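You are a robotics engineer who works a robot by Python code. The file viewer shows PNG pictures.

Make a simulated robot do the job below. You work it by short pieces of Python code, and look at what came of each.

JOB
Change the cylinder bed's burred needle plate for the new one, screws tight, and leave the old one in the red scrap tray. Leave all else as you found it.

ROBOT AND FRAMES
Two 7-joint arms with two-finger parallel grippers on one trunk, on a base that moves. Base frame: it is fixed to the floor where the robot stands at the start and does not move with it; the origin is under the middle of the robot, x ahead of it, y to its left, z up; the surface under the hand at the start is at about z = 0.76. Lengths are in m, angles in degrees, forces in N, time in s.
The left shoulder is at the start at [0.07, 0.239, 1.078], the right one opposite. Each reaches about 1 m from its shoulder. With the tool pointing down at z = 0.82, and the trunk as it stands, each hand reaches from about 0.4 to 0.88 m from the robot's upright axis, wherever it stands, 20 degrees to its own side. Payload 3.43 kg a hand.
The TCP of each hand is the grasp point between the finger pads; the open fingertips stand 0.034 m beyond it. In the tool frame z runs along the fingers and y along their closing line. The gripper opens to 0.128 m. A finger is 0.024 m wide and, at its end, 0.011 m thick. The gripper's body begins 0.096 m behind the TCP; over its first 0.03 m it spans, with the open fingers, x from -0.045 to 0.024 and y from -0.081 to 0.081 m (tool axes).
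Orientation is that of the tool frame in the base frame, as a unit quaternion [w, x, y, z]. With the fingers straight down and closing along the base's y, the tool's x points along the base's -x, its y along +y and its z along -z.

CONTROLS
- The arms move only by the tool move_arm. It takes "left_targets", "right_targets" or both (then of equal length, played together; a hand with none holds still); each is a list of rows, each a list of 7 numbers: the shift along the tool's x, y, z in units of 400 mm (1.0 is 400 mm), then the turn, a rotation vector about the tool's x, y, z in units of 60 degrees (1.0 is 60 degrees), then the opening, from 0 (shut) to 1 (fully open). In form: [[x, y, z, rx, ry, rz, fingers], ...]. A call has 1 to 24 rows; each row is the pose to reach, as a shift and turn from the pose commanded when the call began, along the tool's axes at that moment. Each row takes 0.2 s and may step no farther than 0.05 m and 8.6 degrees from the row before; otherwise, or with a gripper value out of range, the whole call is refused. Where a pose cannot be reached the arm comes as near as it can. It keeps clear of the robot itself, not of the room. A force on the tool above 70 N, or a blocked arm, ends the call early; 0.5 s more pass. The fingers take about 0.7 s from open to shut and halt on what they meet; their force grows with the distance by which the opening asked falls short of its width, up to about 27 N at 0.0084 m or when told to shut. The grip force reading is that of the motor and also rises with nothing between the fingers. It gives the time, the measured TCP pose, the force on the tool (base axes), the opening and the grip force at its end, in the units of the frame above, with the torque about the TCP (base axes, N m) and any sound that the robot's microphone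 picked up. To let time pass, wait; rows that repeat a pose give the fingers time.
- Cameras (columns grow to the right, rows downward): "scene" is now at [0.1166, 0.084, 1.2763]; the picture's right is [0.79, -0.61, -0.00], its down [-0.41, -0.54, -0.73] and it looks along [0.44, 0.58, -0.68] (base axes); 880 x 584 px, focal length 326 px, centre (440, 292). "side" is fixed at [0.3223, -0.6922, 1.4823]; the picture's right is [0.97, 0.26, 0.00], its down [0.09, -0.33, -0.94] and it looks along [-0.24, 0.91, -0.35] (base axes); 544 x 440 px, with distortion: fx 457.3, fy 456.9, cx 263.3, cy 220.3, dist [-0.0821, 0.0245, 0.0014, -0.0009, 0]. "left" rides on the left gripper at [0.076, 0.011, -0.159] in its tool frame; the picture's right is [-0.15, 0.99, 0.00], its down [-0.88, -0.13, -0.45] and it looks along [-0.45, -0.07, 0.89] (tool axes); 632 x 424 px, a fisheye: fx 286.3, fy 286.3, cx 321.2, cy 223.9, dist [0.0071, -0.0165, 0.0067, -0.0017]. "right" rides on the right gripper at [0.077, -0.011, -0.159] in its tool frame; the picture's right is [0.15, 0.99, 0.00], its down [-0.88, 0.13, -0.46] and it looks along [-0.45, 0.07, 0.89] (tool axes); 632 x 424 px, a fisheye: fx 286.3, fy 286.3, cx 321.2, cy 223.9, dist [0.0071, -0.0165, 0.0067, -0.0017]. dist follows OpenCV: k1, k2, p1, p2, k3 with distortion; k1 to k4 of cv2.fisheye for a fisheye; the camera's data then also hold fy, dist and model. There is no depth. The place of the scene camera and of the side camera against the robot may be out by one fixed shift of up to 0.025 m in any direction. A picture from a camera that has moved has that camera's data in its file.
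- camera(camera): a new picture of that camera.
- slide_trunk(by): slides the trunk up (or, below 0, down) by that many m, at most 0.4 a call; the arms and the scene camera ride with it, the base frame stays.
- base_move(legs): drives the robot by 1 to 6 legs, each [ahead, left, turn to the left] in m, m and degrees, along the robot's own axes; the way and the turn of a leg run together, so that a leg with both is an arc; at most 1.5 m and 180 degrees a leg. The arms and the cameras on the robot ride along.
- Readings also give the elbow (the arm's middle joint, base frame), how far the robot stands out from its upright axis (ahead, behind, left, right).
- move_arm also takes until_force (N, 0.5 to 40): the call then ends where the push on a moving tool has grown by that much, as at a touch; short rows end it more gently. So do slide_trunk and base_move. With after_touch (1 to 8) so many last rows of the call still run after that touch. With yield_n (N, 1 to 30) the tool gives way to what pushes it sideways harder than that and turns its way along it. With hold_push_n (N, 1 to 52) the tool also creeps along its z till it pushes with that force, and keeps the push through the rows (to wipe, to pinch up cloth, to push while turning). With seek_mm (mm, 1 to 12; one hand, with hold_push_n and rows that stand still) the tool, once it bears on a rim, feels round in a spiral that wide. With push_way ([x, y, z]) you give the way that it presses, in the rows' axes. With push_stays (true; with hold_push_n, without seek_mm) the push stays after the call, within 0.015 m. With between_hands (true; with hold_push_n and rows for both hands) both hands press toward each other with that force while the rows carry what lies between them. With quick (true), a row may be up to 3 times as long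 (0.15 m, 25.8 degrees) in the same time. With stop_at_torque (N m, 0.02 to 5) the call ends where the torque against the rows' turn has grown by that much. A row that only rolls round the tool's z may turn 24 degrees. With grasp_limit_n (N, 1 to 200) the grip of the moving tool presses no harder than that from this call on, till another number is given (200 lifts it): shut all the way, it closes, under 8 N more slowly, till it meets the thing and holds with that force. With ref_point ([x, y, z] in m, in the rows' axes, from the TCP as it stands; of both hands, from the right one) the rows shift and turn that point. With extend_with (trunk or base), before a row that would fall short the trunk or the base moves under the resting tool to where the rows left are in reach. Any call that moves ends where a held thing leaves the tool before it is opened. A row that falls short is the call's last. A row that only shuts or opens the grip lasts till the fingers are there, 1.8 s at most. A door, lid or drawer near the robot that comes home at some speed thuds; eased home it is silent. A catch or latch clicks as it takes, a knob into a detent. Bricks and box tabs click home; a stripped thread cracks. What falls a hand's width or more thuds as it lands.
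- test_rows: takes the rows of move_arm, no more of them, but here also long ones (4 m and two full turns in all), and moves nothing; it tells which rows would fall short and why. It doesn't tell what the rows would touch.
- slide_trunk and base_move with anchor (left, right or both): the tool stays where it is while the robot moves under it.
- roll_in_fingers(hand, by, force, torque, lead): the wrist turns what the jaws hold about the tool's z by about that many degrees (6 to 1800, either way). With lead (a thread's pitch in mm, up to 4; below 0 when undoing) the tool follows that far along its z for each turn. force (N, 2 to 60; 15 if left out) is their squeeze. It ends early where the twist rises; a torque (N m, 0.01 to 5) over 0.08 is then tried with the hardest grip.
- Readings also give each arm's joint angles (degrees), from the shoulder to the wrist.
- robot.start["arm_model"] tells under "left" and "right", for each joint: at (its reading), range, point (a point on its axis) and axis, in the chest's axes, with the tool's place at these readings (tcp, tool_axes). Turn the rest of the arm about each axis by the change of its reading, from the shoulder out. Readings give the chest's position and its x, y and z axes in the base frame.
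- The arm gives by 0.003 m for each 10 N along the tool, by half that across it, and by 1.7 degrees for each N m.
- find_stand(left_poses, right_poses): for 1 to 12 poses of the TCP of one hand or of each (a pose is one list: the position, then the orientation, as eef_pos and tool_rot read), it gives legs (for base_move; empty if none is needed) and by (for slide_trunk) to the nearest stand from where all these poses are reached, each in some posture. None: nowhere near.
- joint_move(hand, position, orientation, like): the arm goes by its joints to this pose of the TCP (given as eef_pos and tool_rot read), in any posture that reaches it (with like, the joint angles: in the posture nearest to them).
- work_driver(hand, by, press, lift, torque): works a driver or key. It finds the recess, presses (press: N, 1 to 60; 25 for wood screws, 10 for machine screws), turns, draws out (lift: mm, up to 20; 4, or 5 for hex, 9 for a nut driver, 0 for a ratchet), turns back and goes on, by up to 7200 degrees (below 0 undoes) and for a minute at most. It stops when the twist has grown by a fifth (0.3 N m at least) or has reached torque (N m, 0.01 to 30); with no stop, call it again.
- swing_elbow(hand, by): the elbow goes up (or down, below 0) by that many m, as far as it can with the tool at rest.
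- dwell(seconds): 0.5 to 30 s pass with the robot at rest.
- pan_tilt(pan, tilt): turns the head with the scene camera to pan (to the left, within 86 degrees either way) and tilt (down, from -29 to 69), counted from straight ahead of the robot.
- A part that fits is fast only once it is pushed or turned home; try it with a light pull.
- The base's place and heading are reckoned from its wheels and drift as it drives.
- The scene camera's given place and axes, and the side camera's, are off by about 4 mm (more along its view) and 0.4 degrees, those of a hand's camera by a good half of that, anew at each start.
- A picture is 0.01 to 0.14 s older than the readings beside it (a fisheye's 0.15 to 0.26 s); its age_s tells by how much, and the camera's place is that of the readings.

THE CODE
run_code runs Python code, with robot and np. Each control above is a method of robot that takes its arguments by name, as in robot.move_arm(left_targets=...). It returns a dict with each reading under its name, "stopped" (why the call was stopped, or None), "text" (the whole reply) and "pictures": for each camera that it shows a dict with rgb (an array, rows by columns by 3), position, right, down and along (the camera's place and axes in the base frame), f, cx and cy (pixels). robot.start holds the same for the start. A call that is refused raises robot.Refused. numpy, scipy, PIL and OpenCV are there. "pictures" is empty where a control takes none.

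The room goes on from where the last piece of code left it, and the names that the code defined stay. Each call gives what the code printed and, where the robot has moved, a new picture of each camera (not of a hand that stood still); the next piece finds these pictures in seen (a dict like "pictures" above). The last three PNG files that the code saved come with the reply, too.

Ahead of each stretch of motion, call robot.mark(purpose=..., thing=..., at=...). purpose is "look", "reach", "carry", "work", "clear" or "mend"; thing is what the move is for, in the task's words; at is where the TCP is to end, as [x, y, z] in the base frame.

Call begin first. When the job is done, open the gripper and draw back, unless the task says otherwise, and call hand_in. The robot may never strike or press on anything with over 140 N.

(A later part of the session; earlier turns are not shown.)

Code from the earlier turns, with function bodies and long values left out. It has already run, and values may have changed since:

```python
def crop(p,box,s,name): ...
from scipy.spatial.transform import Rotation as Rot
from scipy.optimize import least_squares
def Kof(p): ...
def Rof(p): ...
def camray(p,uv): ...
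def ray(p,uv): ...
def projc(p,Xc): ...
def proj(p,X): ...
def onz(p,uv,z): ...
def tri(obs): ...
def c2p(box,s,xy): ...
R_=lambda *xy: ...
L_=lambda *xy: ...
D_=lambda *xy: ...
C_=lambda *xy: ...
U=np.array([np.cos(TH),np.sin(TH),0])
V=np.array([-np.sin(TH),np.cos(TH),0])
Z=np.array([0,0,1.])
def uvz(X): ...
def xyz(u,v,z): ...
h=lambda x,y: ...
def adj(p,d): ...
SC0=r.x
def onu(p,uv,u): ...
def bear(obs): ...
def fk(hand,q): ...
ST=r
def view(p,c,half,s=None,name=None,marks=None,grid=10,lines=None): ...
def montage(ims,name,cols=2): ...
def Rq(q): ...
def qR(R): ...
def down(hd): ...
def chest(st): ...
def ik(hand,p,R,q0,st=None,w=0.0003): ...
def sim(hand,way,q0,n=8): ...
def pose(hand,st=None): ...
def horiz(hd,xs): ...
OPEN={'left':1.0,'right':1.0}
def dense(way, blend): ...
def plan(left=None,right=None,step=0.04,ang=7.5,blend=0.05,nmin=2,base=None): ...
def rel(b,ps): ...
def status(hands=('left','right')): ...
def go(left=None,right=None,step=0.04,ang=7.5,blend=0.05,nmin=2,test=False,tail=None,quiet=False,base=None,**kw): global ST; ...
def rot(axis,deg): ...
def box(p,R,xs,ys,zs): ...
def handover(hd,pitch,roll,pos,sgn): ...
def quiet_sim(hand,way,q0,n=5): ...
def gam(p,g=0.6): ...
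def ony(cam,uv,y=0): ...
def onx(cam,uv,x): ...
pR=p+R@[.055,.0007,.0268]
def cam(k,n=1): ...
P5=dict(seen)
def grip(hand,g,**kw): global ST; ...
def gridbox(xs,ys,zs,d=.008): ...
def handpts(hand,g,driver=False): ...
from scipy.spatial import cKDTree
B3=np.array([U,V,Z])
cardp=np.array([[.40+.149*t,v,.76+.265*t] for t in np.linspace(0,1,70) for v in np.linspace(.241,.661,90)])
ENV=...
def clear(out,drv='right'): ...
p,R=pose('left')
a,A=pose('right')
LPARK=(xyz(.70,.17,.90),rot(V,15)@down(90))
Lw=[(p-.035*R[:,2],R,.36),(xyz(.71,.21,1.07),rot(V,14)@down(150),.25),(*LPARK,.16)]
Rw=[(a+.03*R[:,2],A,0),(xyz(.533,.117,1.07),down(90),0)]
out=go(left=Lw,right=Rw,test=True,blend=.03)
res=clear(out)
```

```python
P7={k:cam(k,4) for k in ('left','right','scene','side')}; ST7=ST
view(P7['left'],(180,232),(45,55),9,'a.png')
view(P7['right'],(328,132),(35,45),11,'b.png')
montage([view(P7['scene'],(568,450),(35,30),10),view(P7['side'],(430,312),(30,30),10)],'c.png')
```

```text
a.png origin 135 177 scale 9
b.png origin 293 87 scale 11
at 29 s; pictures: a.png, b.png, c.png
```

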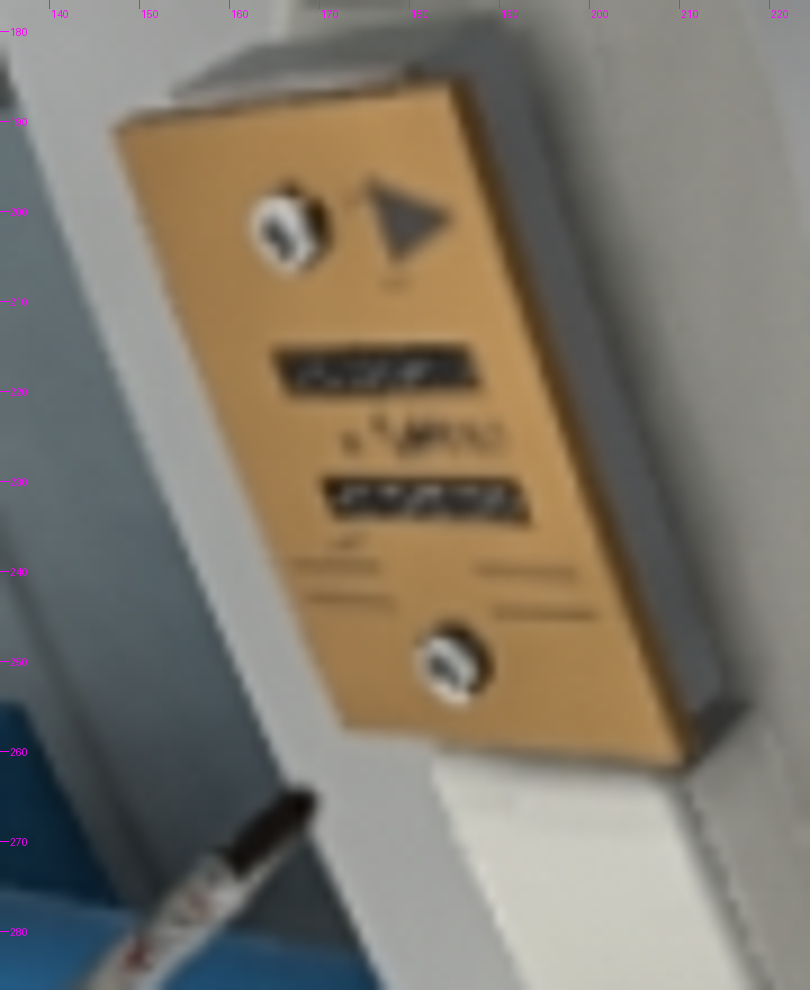

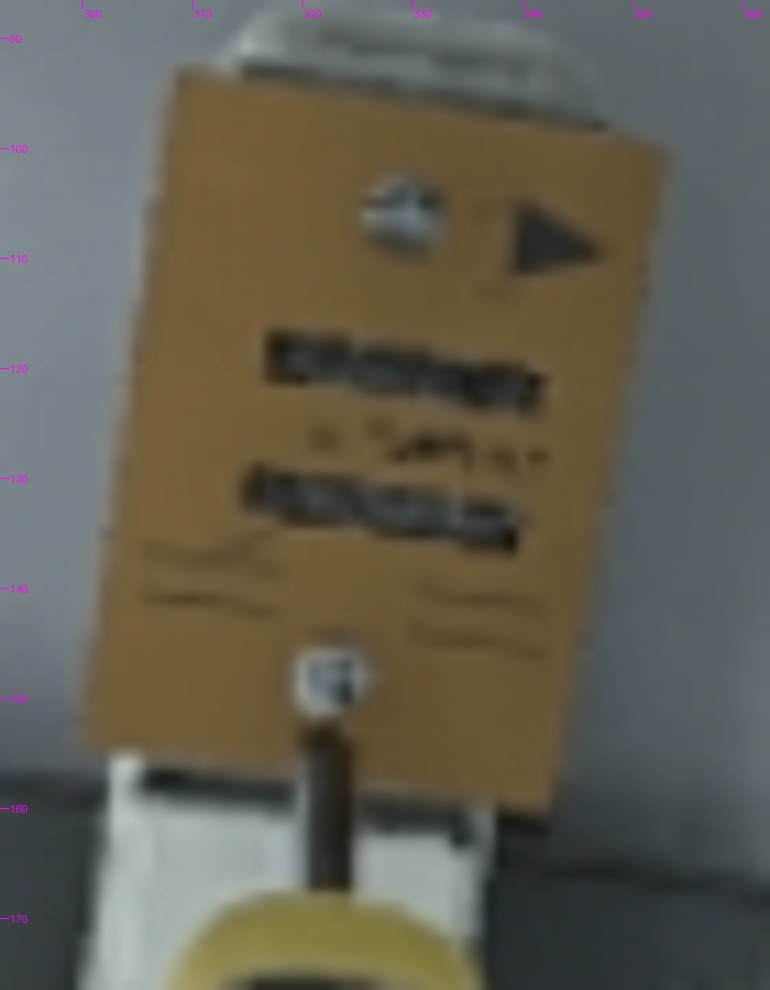

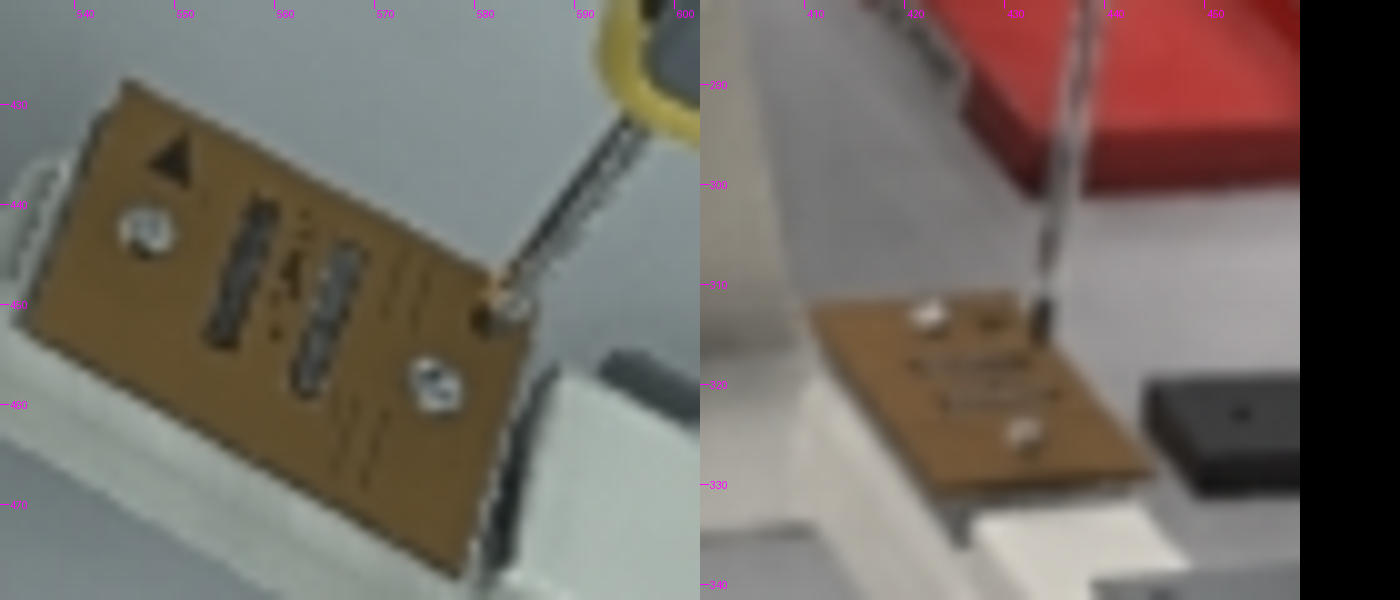

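```python
l,r_,s7=P7['left'],P7['right'],adj(P7['scene'],SC0)
O7={'tip':[(l,(169.2,264.8)),(r_,(322.2,153.8)),(s7,(580.5,452.3))],
'B':[(l,(184.1,250.6)),(r_,(322.7,148.3)),(s7,(576.2,457.9))],
'A':[(l,(165.9,202.6)),(r_,(329.3,105.8)),(s7,(547.3,442.4))],
'c_mu_pv':[(l,(146.8,190.3)),(r_,(308.6,92.5)),(s7,(533.7,451.3))],
'c_pu_pv':[(l,(184.8,185.8)),(r_,(353.3,99.7)),(s7,(545.3,427.1))],
'c_pu_mv':[(l,(209.8,261.7)),(r_,(342.6,160.6)),(s7,(586.6,449.5))],
'c_mu_mv':[(l,(172.4,257.3)),(r_,(299.9,154.4)),(s7,(578.8,477.6))]}
T7={}
for k,o in O7.items():
    X,e=tri(o[:2]); T7[k]=X; X3,e3=tri(o); print(k,uvz(X),e,uvz(X3),e3)
a,A=pose('right'); print('tip in tool',A.T@(T7['tip']-a))
print('side',proj(P7['side'],[T7['tip'],T7['B'],T7['A']]))
```

```text
tip [0.5364 0.1201 0.8994] [array([0.7, 1.5]), array([-0.3, -1.3])] [0.5351 0.1192 0.8976] [array([1.3, 1.2]), array([-1.6, -1. ]), array([-0.1, -0.8])]
B [0.5372 0.1213 0.8747] [array([0.6, 1.2]), array([-0.2, -1. ])] [0.5353 0.1198 0.8719] [array([1.4, 0.9]), array([-1.9, -0.6]), array([-0.2, -1.1])]
A [0.537  0.1752 0.8748] [array([0.5, 1.1]), array([-0.1, -1. ])] [0.5349 0.174  0.8718] [array([1.5, 1.1]), array([-2. , -0.5]), array([-0.3, -1.2])]
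c_mu_pv [0.5099 0.1882 0.8717] [array([0.8, 1.6]), array([-0.1, -1.5])] [0.5076 0.1882 0.8687] [array([1.4, 0.6]), array([-1.9, -1.7]), array([ 0.8, -0.8])]
c_pu_pv [0.5647 0.1878 0.8699] [array([0.7, 1.6]), array([-0.1, -1.3])] [0.5633 0.1868 0.8677] [array([1.5, 1.8]), array([-1.5, -0.7]), array([-0.4, -0.9])]
c_pu_mv [0.5649 0.1084 0.8719] [array([0.4, 0.9]), array([-0.2, -0.8])] [0.5629 0.1066 0.8686] [array([1.3, 0.3]), array([-2.2, -0.3]), array([-0.1, -1.2])]
c_mu_mv [0.5099 0.1089 0.872 ] [array([0.6, 1.3]), array([-0.3, -1.2])] [0.507  0.1068 0.8681] [array([1.7, 0.8]), array([-2.6, -0.6]), array([-0.2, -1.5])]
tip in tool [0.0031 0.0011 0.1698]
side [[425.9253 315.3991]
 [424.6608 323.9805]
 [415.4449 312.1503]]
at 29 s; pictures: none, as the robot has not moved
```

```python
TIP=np.array([0.001,0.0005,0.171])
a,A=pose('right'); tipw=a+A@TIP
HB=tipw+xyz(.0005,.0009,-.025); HA=HB+xyz(-.0002,.054,0); print(uvz(HB),uvz(HA))
Rd=down(90); tgt=HB+.006*Z-Rd@TIP
robot.mark(purpose="reach",thing="needle plate screw",at=tgt.tolist())
_=go(right=[(tgt,Rd,0)],step=.015)
P8={k:cam(k,2) for k in ('left','right','scene','side')}; ST8=ST
montage([view(P8['left'],(182,252),20,12),view(P8['right'],(323,152),20,12),view(P8['scene'],(578,455),20,12),view(P8['side'],(432,320),20,12)],'a.png')
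```

```text
[0.5363 0.1189 0.8732] [0.5361 0.1729 0.8732]
right uvz [0.5335 0.1166 1.0492] z [ 0.0005  0.0028 -1.    ] xhead 89.8 w 0.0295 gf 27.4 F [ 0.5 -0.5  0.6] T [-0.02, -0.01, 0.0] 
   q [82.5, 1.7, -84.0, 109.0, -95.4, 97.7, -4.2] elbow [ 0.4698 -0.2144  1.2473]
t 29.9 stopped None chest [0.0241, 0.1897, 1.2964]
>> right joints allow a turn about the tool's z of: [180.0, -160.0]
at 30 s; pictures: scene, right, side, a.png
```

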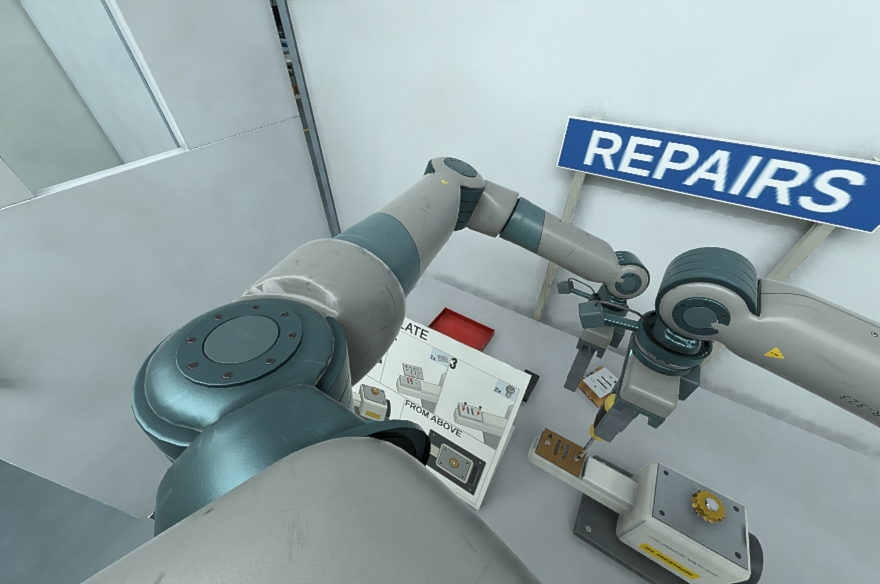

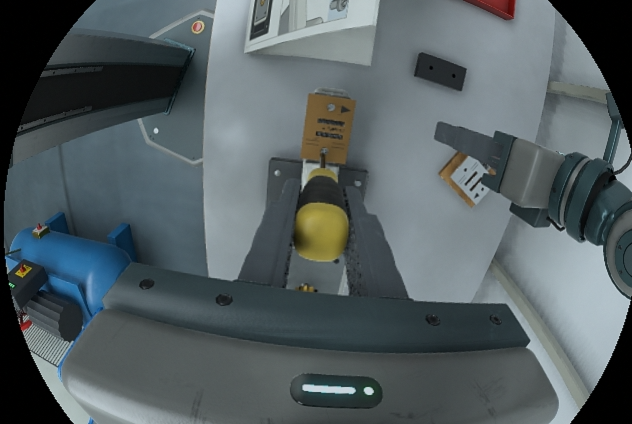

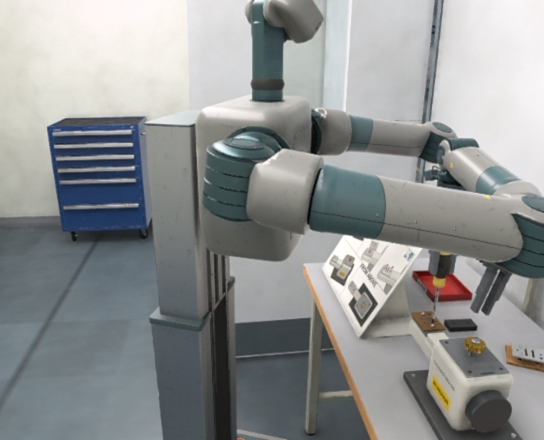

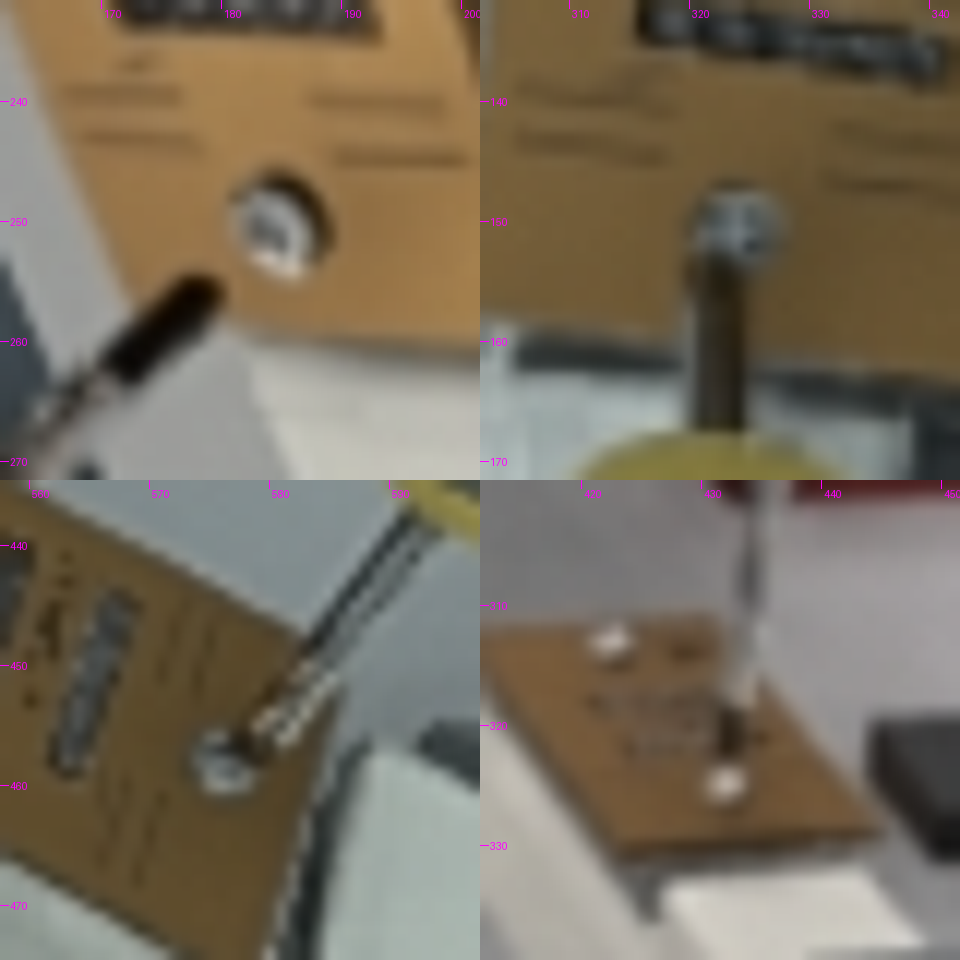

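```python
def tipnow(): a,A=pose('right'); return a+A@TIP
a,A=pose('right'); _=go(right=[(a+xyz(.0021,.0007,0),A,0)],nmin=1)
err=uvz(HB-tipnow()); print(err)
Q={k:cam(k,2) for k in ('left','right')}
montage([view(Q['left'],(182,252),20,12),view(Q['right'],(323,152),20,12)],'a.png')
if np.hypot(*err[:2])<.0013:
    robot.mark(purpose="work",thing="needle plate screw",at=pose('right')[0].tolist())
    ST=robot.work_driver(hand='right',by=-1080,press=10,lift=4); print(ST['text']); status(['right']); print(uvz(tipnow()))
```

```text
right uvz [0.5348 0.1167 1.0494] z [-0.0006  0.0044 -1.    ] xhead 89.6 w 0.0295 gf 27.1 F [ 0.2  0.2 -0.2] T [-0.03, 0.01, 0.0] 
   q [82.5, 1.5, -84.0, 108.5, -95.5, 97.7, -4.6] elbow [ 0.4677 -0.2166  1.2456]
t 30.4 stopped None chest [0.0242, 0.1897, 1.2964]
>> right joints allow a turn about the tool's z of: [180.0, -160.0]
[ 0.0011  0.0005 -0.0052]
time: 85.5
left_eef_pos: [0.5907, 0.4095, 0.8988]
left_tool_rot: [-0.075, 0.559, 0.819, -0.108]
left_force: [-0.2, -0.1, -0.6]
left_wrist_torque: [0.01, 0.03, 0.01]
left_width: 0.0219
left_grip_force: 0.1
left_joint angles: [83.2, 38.9, -105.7, 92.7, 98.5, -74.6, -17.6]
left_elbow: [0.4394, 0.6688, 1.2487]
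right_eef_pos: [0.4597, 0.3028, 1.0477]
right_tool_rot: [0.003, -0.515, 0.857, 0.003]
right_force: [0.3, 0.1, -1.4]
right_wrist_torque: [0.01, 0.03, 0.0]
right_width: 0.0294
right_grip_force: 26.7
right_joint angles: [88.4, 1.8, -90.2, 108.5, -92.2, 89.9, -135.5]
right_elbow: [0.5195, -0.0305, 1.2834]
trunk travel left (down, up): [-0.778, 0.162]
robot x, y, heading: [0.0185, 0.187, -0.2]
stands out: [0.692, 0.299, 0.568, 0.303]
chest position: [0.0242, 0.1897, 1.2964]
chest axes: [[1.0, -0.0009, -0.0045], [0.0009, 1.0, -0.0015], [0.0046, 0.0015, 1.0]]
head pan, tilt: [52.6, 42.6]
turned: -389.0
right uvz [0.5377 0.1179 1.0477] z [ 0.0049  0.007  -1.    ] xhead -139.0 w 0.0294 gf 26.7 F [ 0.3 -0.  -1.4] T [0.01, 0.03, 0.0] 
   q [88.4, 1.8, -90.2, 108.5, -92.2, 89.9, -135.5] elbow [ 0.4741 -0.2146  1.2834]
t 85.5 stopped None chest [0.0242, 0.1897, 1.2964]
>> turned: -389.0
[0.5374 0.1189 0.8767]
at 85 s; pictures: scene, right, side, a.png
```

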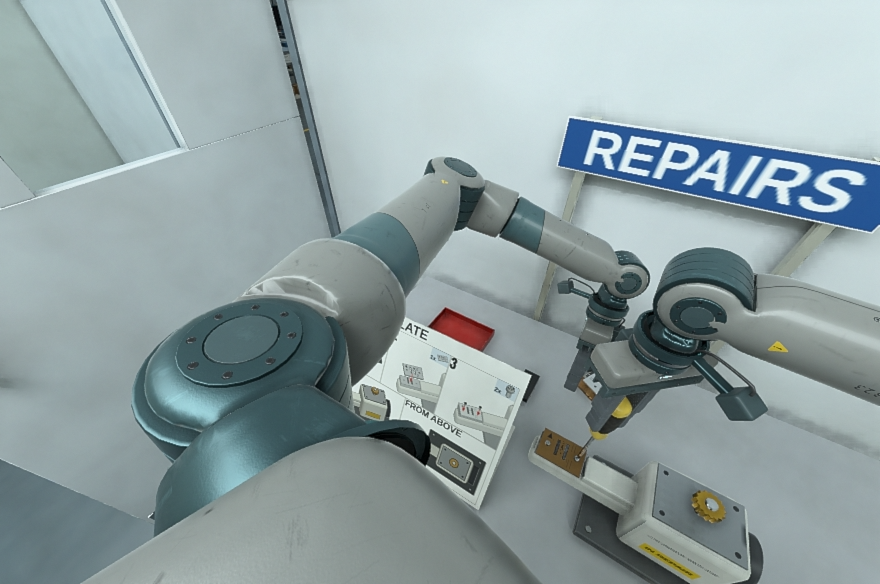

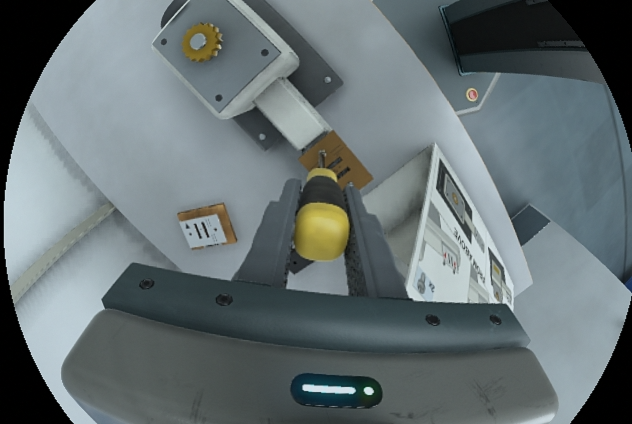

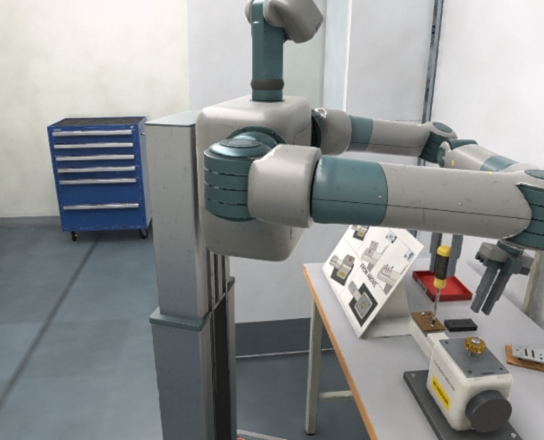

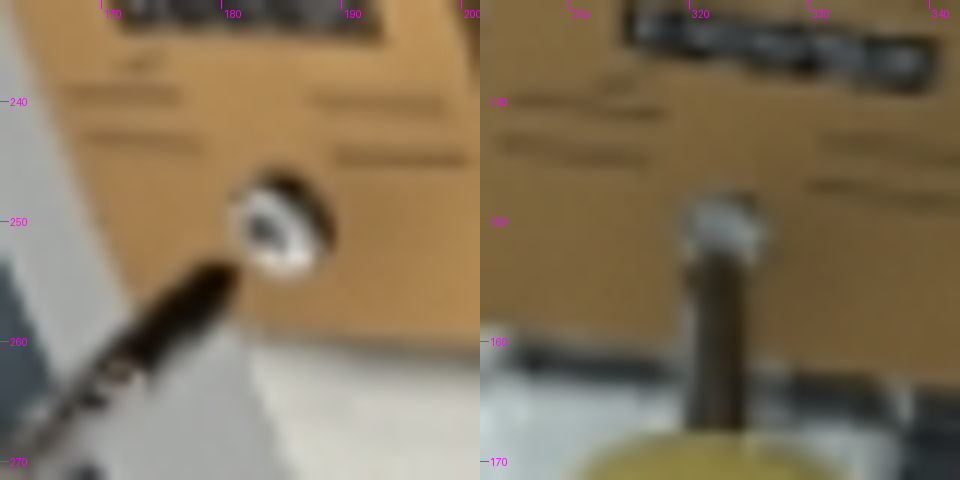

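```python
P9={k:cam(k,4) for k in ('left','right','scene','side')}; ST9=ST
montage([view(P7['left'],(184,251),12,16),view(P7['scene'],(576,458),12,16),view(P7['side'],(432,324),12,16),view(P8['right'],(323,152),12,16),
view(P9['left'],(184,251),12,16),view(P9['scene'],(576,458),12,16),view(P9['side'],(432,324),12,16),view(P9['right'],(323,152),12,16)],'a.png',4)
```

```text
at 85 s; pictures: a.png
```

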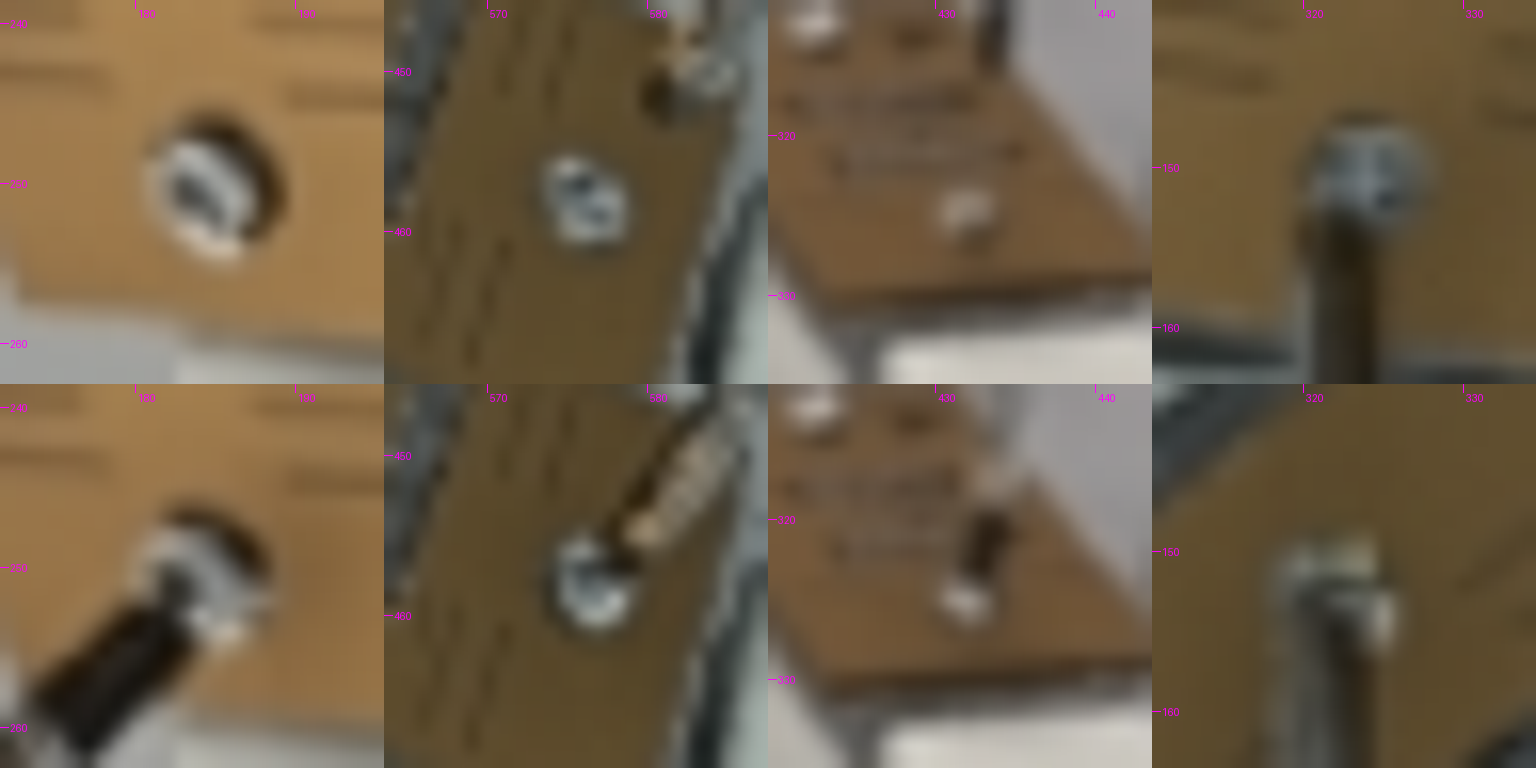

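```python
a,A=pose('right'); Rd=down(90); tgt=HA+.006*Z-Rd@TIP
robot.mark(purpose="reach",thing="needle plate screw",at=tgt.tolist())
_=go(right=[(a+.008*Z,A,0),((a+tgt)/2+.014*Z,down(150),0),(tgt,Rd,0)],blend=.01,ang=8.2)
print(uvz(HA-tipnow()))
P10={k:cam(k,2) for k in ('left','right','scene','side')}; ST10=ST
montage([view(P10['left'],(162,204),20,12),view(P10['right'],(323,152),20,12),view(P10['scene'],(549,440),20,12),view(P10['side'],(423,310),20,12)],'a.png')
```

```text
right uvz [0.5348 0.1715 1.0513] z [ 0.009  -0.006  -0.9999] xhead 90.3 w 0.0294 gf 26.4 F [-0.3  0.  -1. ] T [-0.01, -0.04, -0.04] 
   q [88.1, -5.7, -89.4, 104.0, -92.4, 91.5, -1.6] elbow [ 0.4857 -0.1625  1.2835]
t 89.6 stopped None chest [0.024, 0.1899, 1.2964]
>> right joints allow a turn about the tool's z of: [170.0, -170.0]
[-0.0007  0.0014 -0.0071]
at 90 s; pictures: scene, right, side, a.png
```

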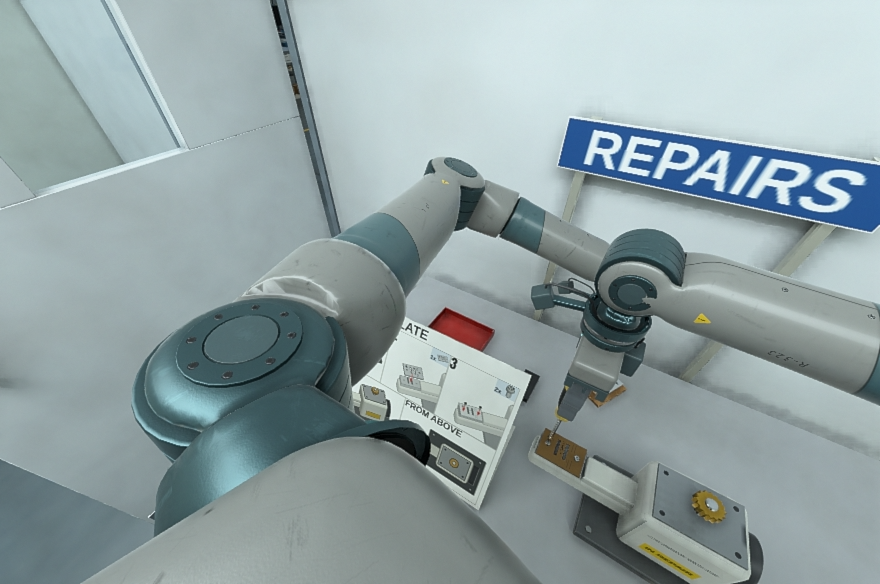

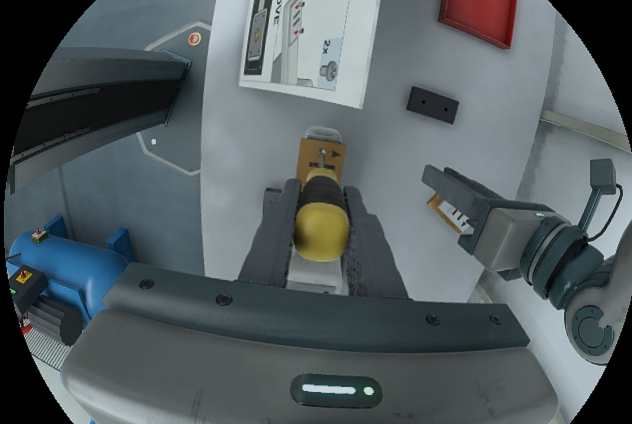

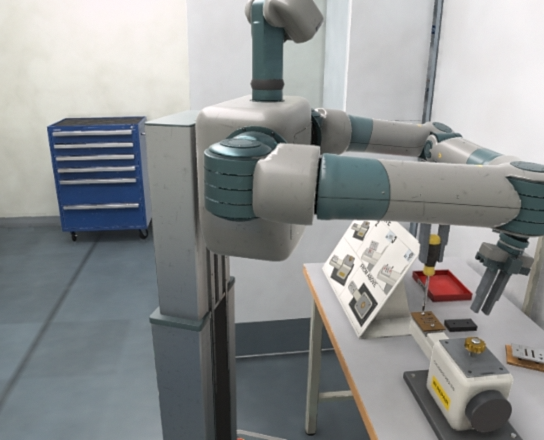

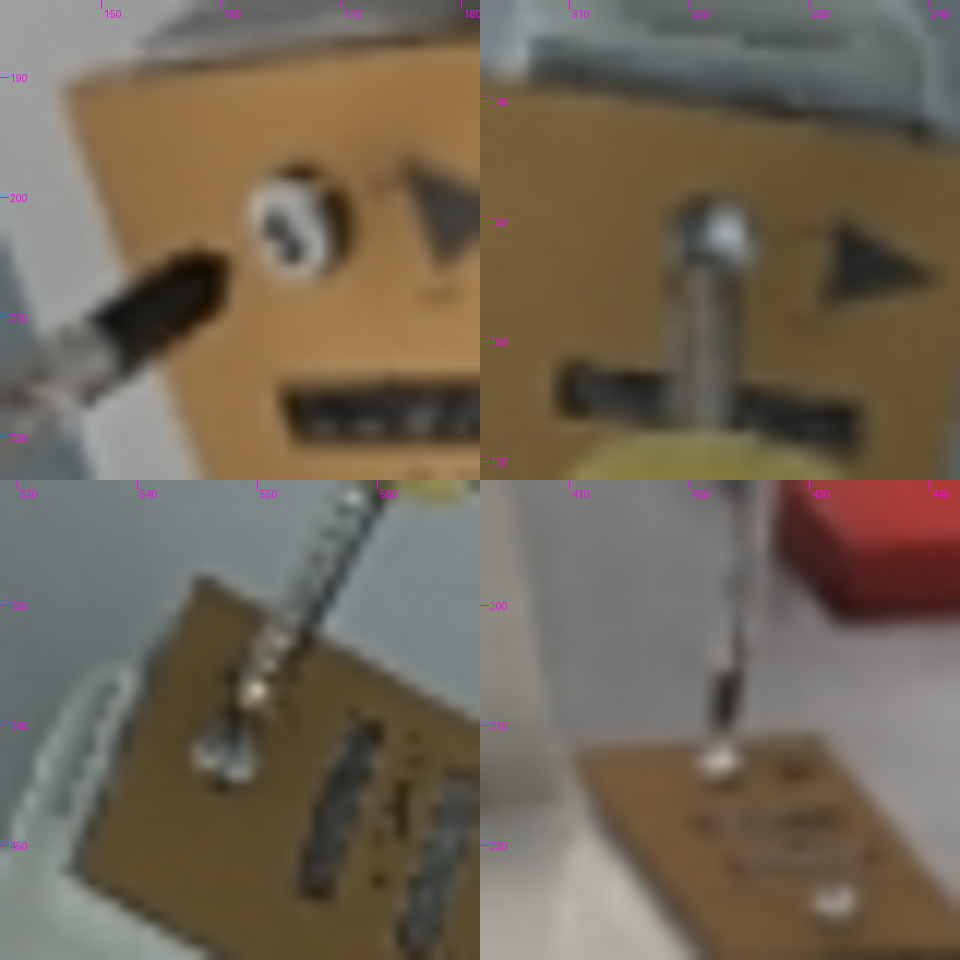

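```python
robot.mark(purpose="work",thing="needle plate screw",at=pose('right')[0].tolist())
ST=robot.work_driver(hand='right',by=-385,press=10,lift=4); status(['right']); print(uvz(tipnow()))
P11={k:cam(k,3) for k in ('left','right','scene','side')}; ST11=ST
montage([view(P10['left'],(164,204),14,16),view(P11['left'],(164,204),14,16),view(P7['left'],(184,251),14,16),view(P11['left'],(184,251),14,16)],'a.png')
```

```text
right uvz [0.5363 0.174  1.0447] z [ 0.0119 -0.0109 -0.9999] xhead 130.4 w 0.0294 gf 26.8 F [ 0.2 -1.1  0.6] T [-0.02, -0.04, 0.0] 
   q [90.5, -6.1, -92.6, 103.5, -91.0, 88.0, -41.6] elbow [ 0.4868 -0.1591  1.3002]
t 144.9 stopped None chest [0.0241, 0.1901, 1.2964]
>> turned: -382.0
[0.538  0.1732 0.8737]
at 145 s; pictures: scene, right, side, a.png
```

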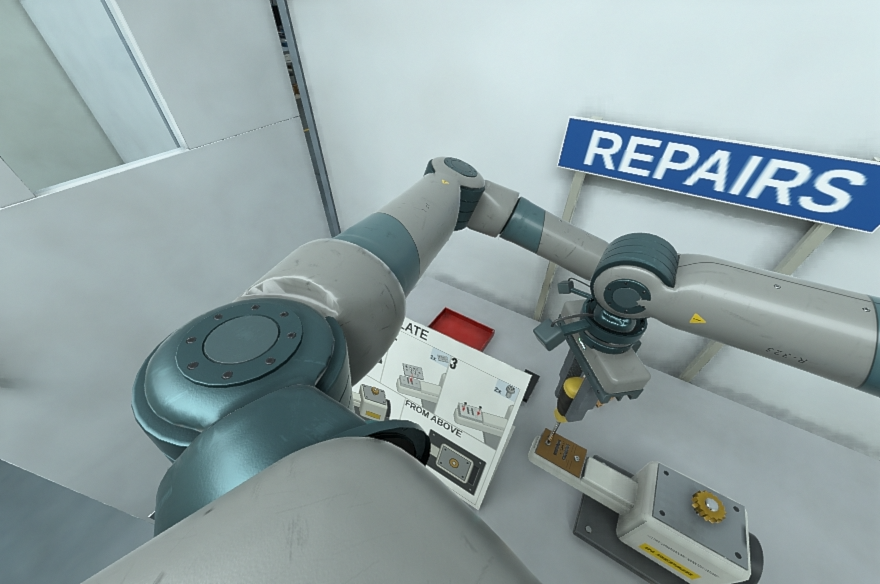

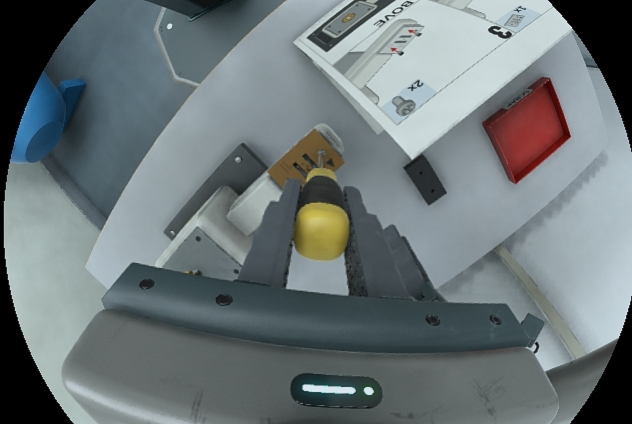

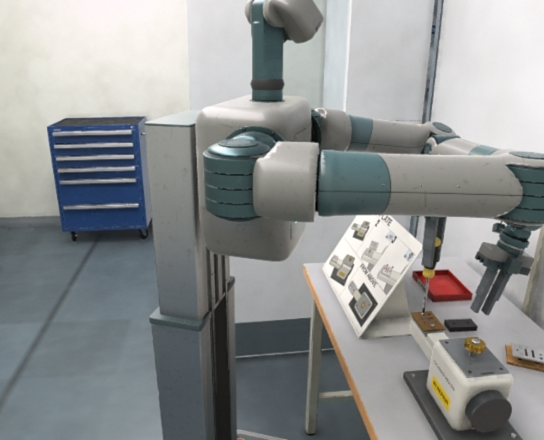

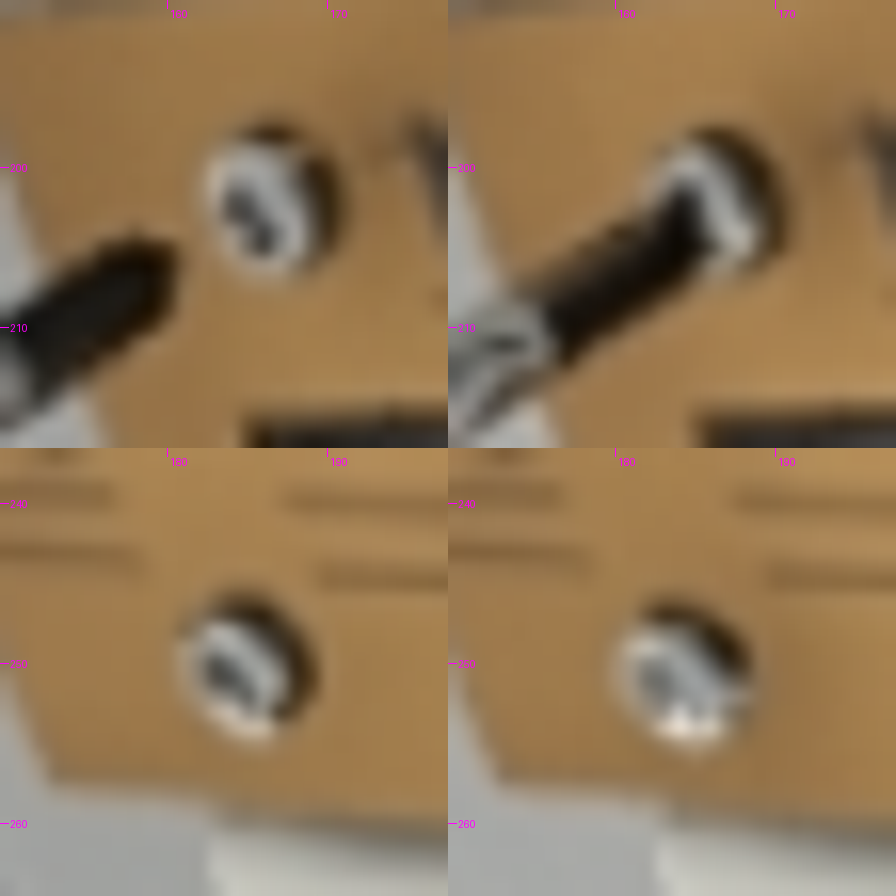

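```python
from scipy.ndimage import map_coordinates, gaussian_filter
def samp(img,xy): return np.stack([map_coordinates(img[...,c].astype(float),[xy[:,1],xy[:,0]],order=3,mode='nearest') for c in range(3)],1)
def shift(p,q,xy,d0=(0,0)):
    x0,y0=np.maximum((xy.min(0)-25).astype(int),0); x1,y1=(xy.max(0)+25).astype(int); o=np.array([x0,y0])
    I,J=p['rgb'][y0:y1,x0:x1],q['rgb'][y0:y1,x0:x1]; a=samp(I,xy-o).ravel()
    return least_squares(lambda d:samp(J,xy-o+d[:2]).ravel()*d[2]+d[3]-a,[d0[0]+.01,d0[1]+.01,1,0],loss='soft_l1',f_scale=10).x[:2]
def reg(x0,x1,y0,y1): return np.array([(x,y) for x in range(x0,x1+1) for y in range(y0,y1+1)],float)
for p_ in (P7,P10):
    print('arrow',shift(p_['left'],P11['left'],reg(174,186,194,208)),'A rim',shift(p_['left'],P11['left'],np.vstack([reg(169,173,196,208),reg(164,169,195,198)])))
print('lines',shift(P7['left'],P11['left'],reg(168,200,228,244)),'B rim',shift(P7['left'],P11['left'],np.vstack([reg(188,192,245,251),reg(183,188,244,246)])))
print(np.diff(proj(P7['left'],[HA,HA+.001*Z]),axis=0),np.diff(proj(P7['left'],[HB,HB+.001*Z]),axis=0))
view(P7['left'],(455,213),(60,55),8,'a.png'); view(P7['left'],(347,71),(50,30),10,'b.png')
```

```text
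arrow [-0.0886 -0.0478] A rim [-0.4618  0.3849]
arrow [ 0.2587 -0.1703] A rim [-0.1341  0.2507]
lines [0.0463 0.0127] B rim [-0.6826  0.1246]
[[-0.6641  0.4419]] [[-0.5649  0.5218]]
a.png origin 395 158 scale 8
b.png origin 297 41 scale 10
at 145 s; pictures: a.png, b.png
```

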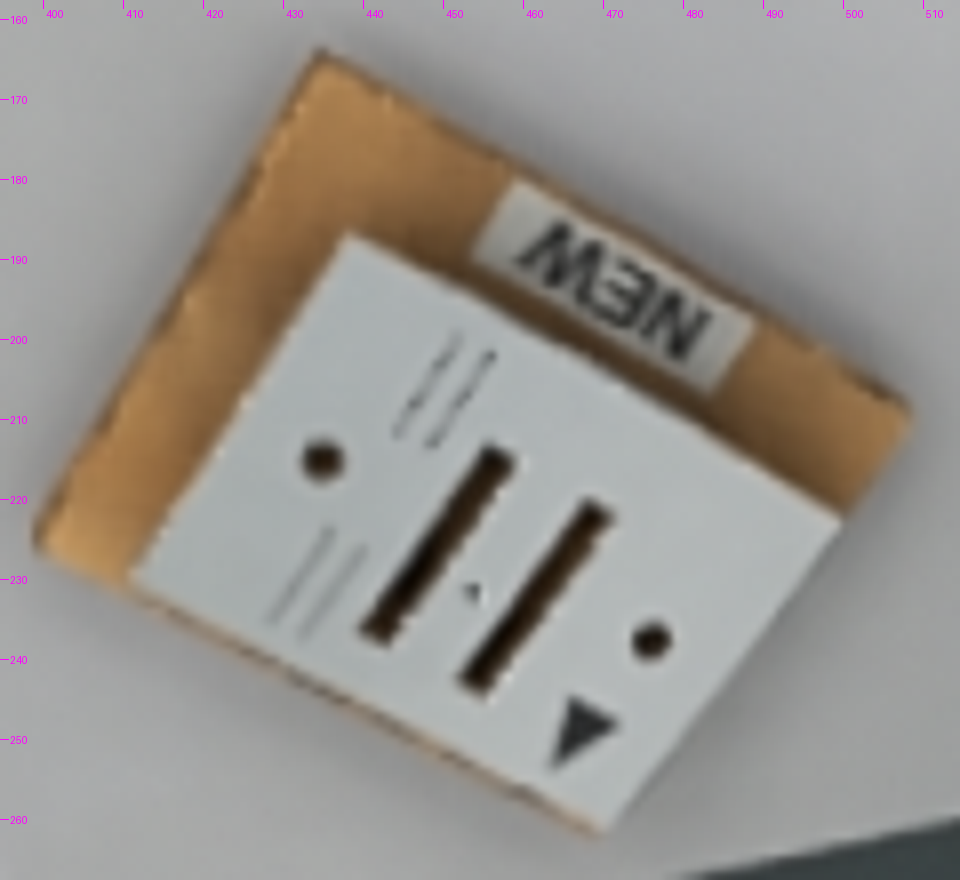

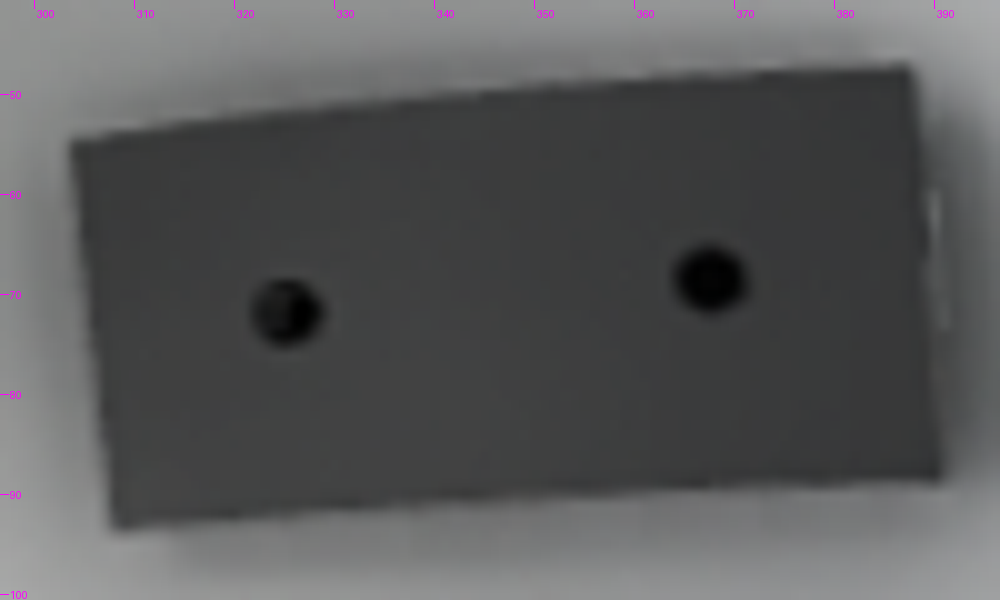

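```python
a,A=pose('right'); p,R=pose('left')
RPARK=(xyz(.69,-.10,.99),down(30))
Rw=[(a+.03*Z,A,0),(xyz(.60,.0,1.10),down(80),0),(*RPARK,0)]
ZP=0.8695
Lw=[(xyz(.68,.175,.93),rot(V,8)@down(75),.17),(xyz(.55,.125,.935),down(48),.17),(xyz(.5363,.1195,ZP+.034+.012),down(45),.17)]
out=go(left=Lw,right=Rw,test=True,blend=.04); res=clear(out)
if min(res['hands'])>.05 and min(res['right-machine'])>.03 and min(res['left-card'])>.02:
    robot.mark(purpose="reach",thing="needle plate screw",at=Lw[-1][0].tolist())
    _=go(left=Lw,right=Rw,blend=.04)
```

```text
16 rows; every row is in reach
{'left-card': (0.043, 10), 'left-machine': (0.081, 15), 'left-sign': (0.116, 0), 'right-card': (0.039, 0), 'right-machine': (0.01, 7), 'right-sign': (0.14, 15), 'hands': (0.017, 8)} hands [0.089 0.076 0.064 0.061 0.058 0.051 0.052 0.025 0.017 0.018 0.037 0.075 0.087 0.105 0.122 0.129]
at 145 s; pictures: scene, side
```

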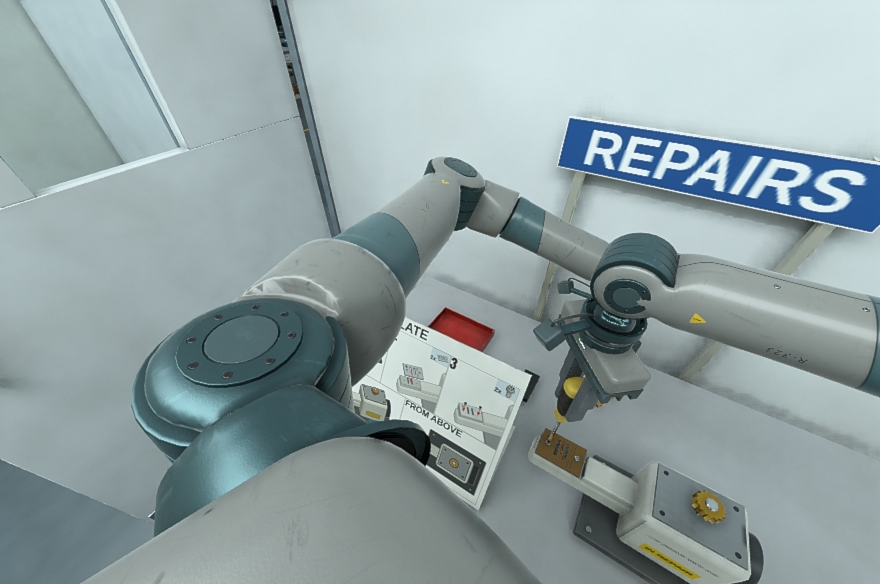

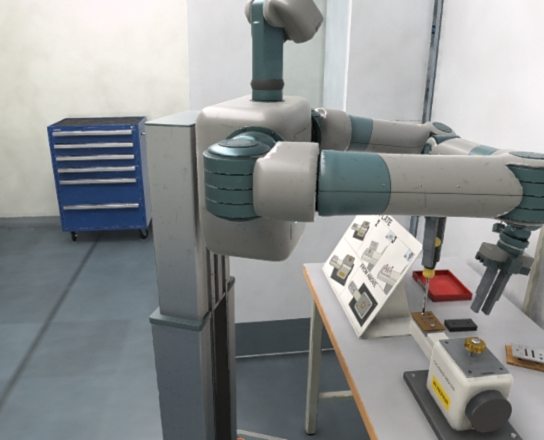

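```python
DELAY={}
def plan(left=None,right=None,step=0.04,ang=7.5,blend=0.05,nmin=2,base=None):
    out={};B={}
    for hd,w in (('left',left),('right',right)):
        if w is None: continue
        B[hd]=(base or {}).get(hd) or pose(hd); g=OPEN[hd]; way=[(*B[hd],g)]
        for x in w:
            g=x[2] if len(x)>2 else g; way.append((np.array(x[0],float),x[1],g))
        A=dense(way,blend); r=Rot.from_quat(A[:,3:7])
        C=np.r_[0,np.cumsum(np.maximum(np.linalg.norm(np.diff(A[:,:3],axis=0),axis=1)/step,np.degrees((r[:-1].inv()*r[1:]).magnitude())/ang)+1e-7)]
        n=nmin
        while True:
            i=np.arange(n); wt=np.minimum(1,np.minimum((i+1)/2.2,(n-i)/2.5))
            if wt.sum()>=C[-1]: break
            n+=1
        s=np.cumsum(wt)/wt.sum(); X=np.array([np.interp(s*C[-1],C,A[:,j]) for j in range(8)]).T
        out[hd]=[way[0]]*DELAY.get(hd,0)+[(x[:3],Rot.from_quat(x[3:7]).as_matrix(),float(np.clip(x[7],0,1))) for x in X]
    n=max(len(v) for v in out.values())
    for k in out: out[k]+=[out[k][-1]]*(n-len(out[k]))
    return out,B
Rw=[(a+.04*Z,A,0),(xyz(.61,.0,1.125),down(85),0),(*RPARK,0)]
DELAY={'left':6}
out=go(left=Lw,right=Rw,test=True,blend=.04,step=.035); res=clear(out)
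if min(res['hands'])>.04 and min(res['right-machine'])>.025 and min(res['left-card'])>.02:
    robot.mark(purpose="reach",thing="needle plate screw",at=Lw[-1][0].tolist())
    _=go(left=Lw,right=Rw,blend=.04,step=.035)
DELAY={}
```

```text
16 rows; every row is in reach
{'left-card': (0.043, 11), 'left-machine': (0.081, 14), 'left-sign': (0.114, 0), 'right-card': (0.039, 0), 'right-machine': (0.033, 6), 'right-sign': (0.14, 15), 'hands': (0.044, 10)} hands [0.092 0.092 0.083 0.082 0.085 0.1   0.113 0.099 0.064 0.044 0.044 0.072 0.093 0.112 0.126 0.129]
left uvz [0.5358 0.1203 0.9171] z [-0.0004  0.002  -1.    ] xhead 44.7 w 0.0219 gf 0.0 F [ 0.3 -0.1  0.3] T [0.0, 0.01, -0.03] 
   q [85.0, 31.9, -109.8, 126.8, 72.5, -75.0, -16.2] elbow [0.6622 0.4188 1.2537]
right uvz [ 0.6902 -0.1006  0.9889] z [-0.01   -0.0008 -1.    ] xhead 29.9 w 0.0294 gf 26.3 F [ 0.4 -0.  -0.7] T [-0.04, 0.0, 0.0] 
   q [85.9, 15.9, -94.1, 81.2, -93.1, 84.5, 14.5] elbow [ 0.4239 -0.3124  1.2635]
t 149.2 stopped None chest [0.0257, 0.1892, 1.2966]
>> left joints allow a turn about the tool's z of: [160.0, -200.0]
>> right joints allow a turn about the tool's z of: [160.0, -180.0]
at 149 s; pictures: scene, right, left, side
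```

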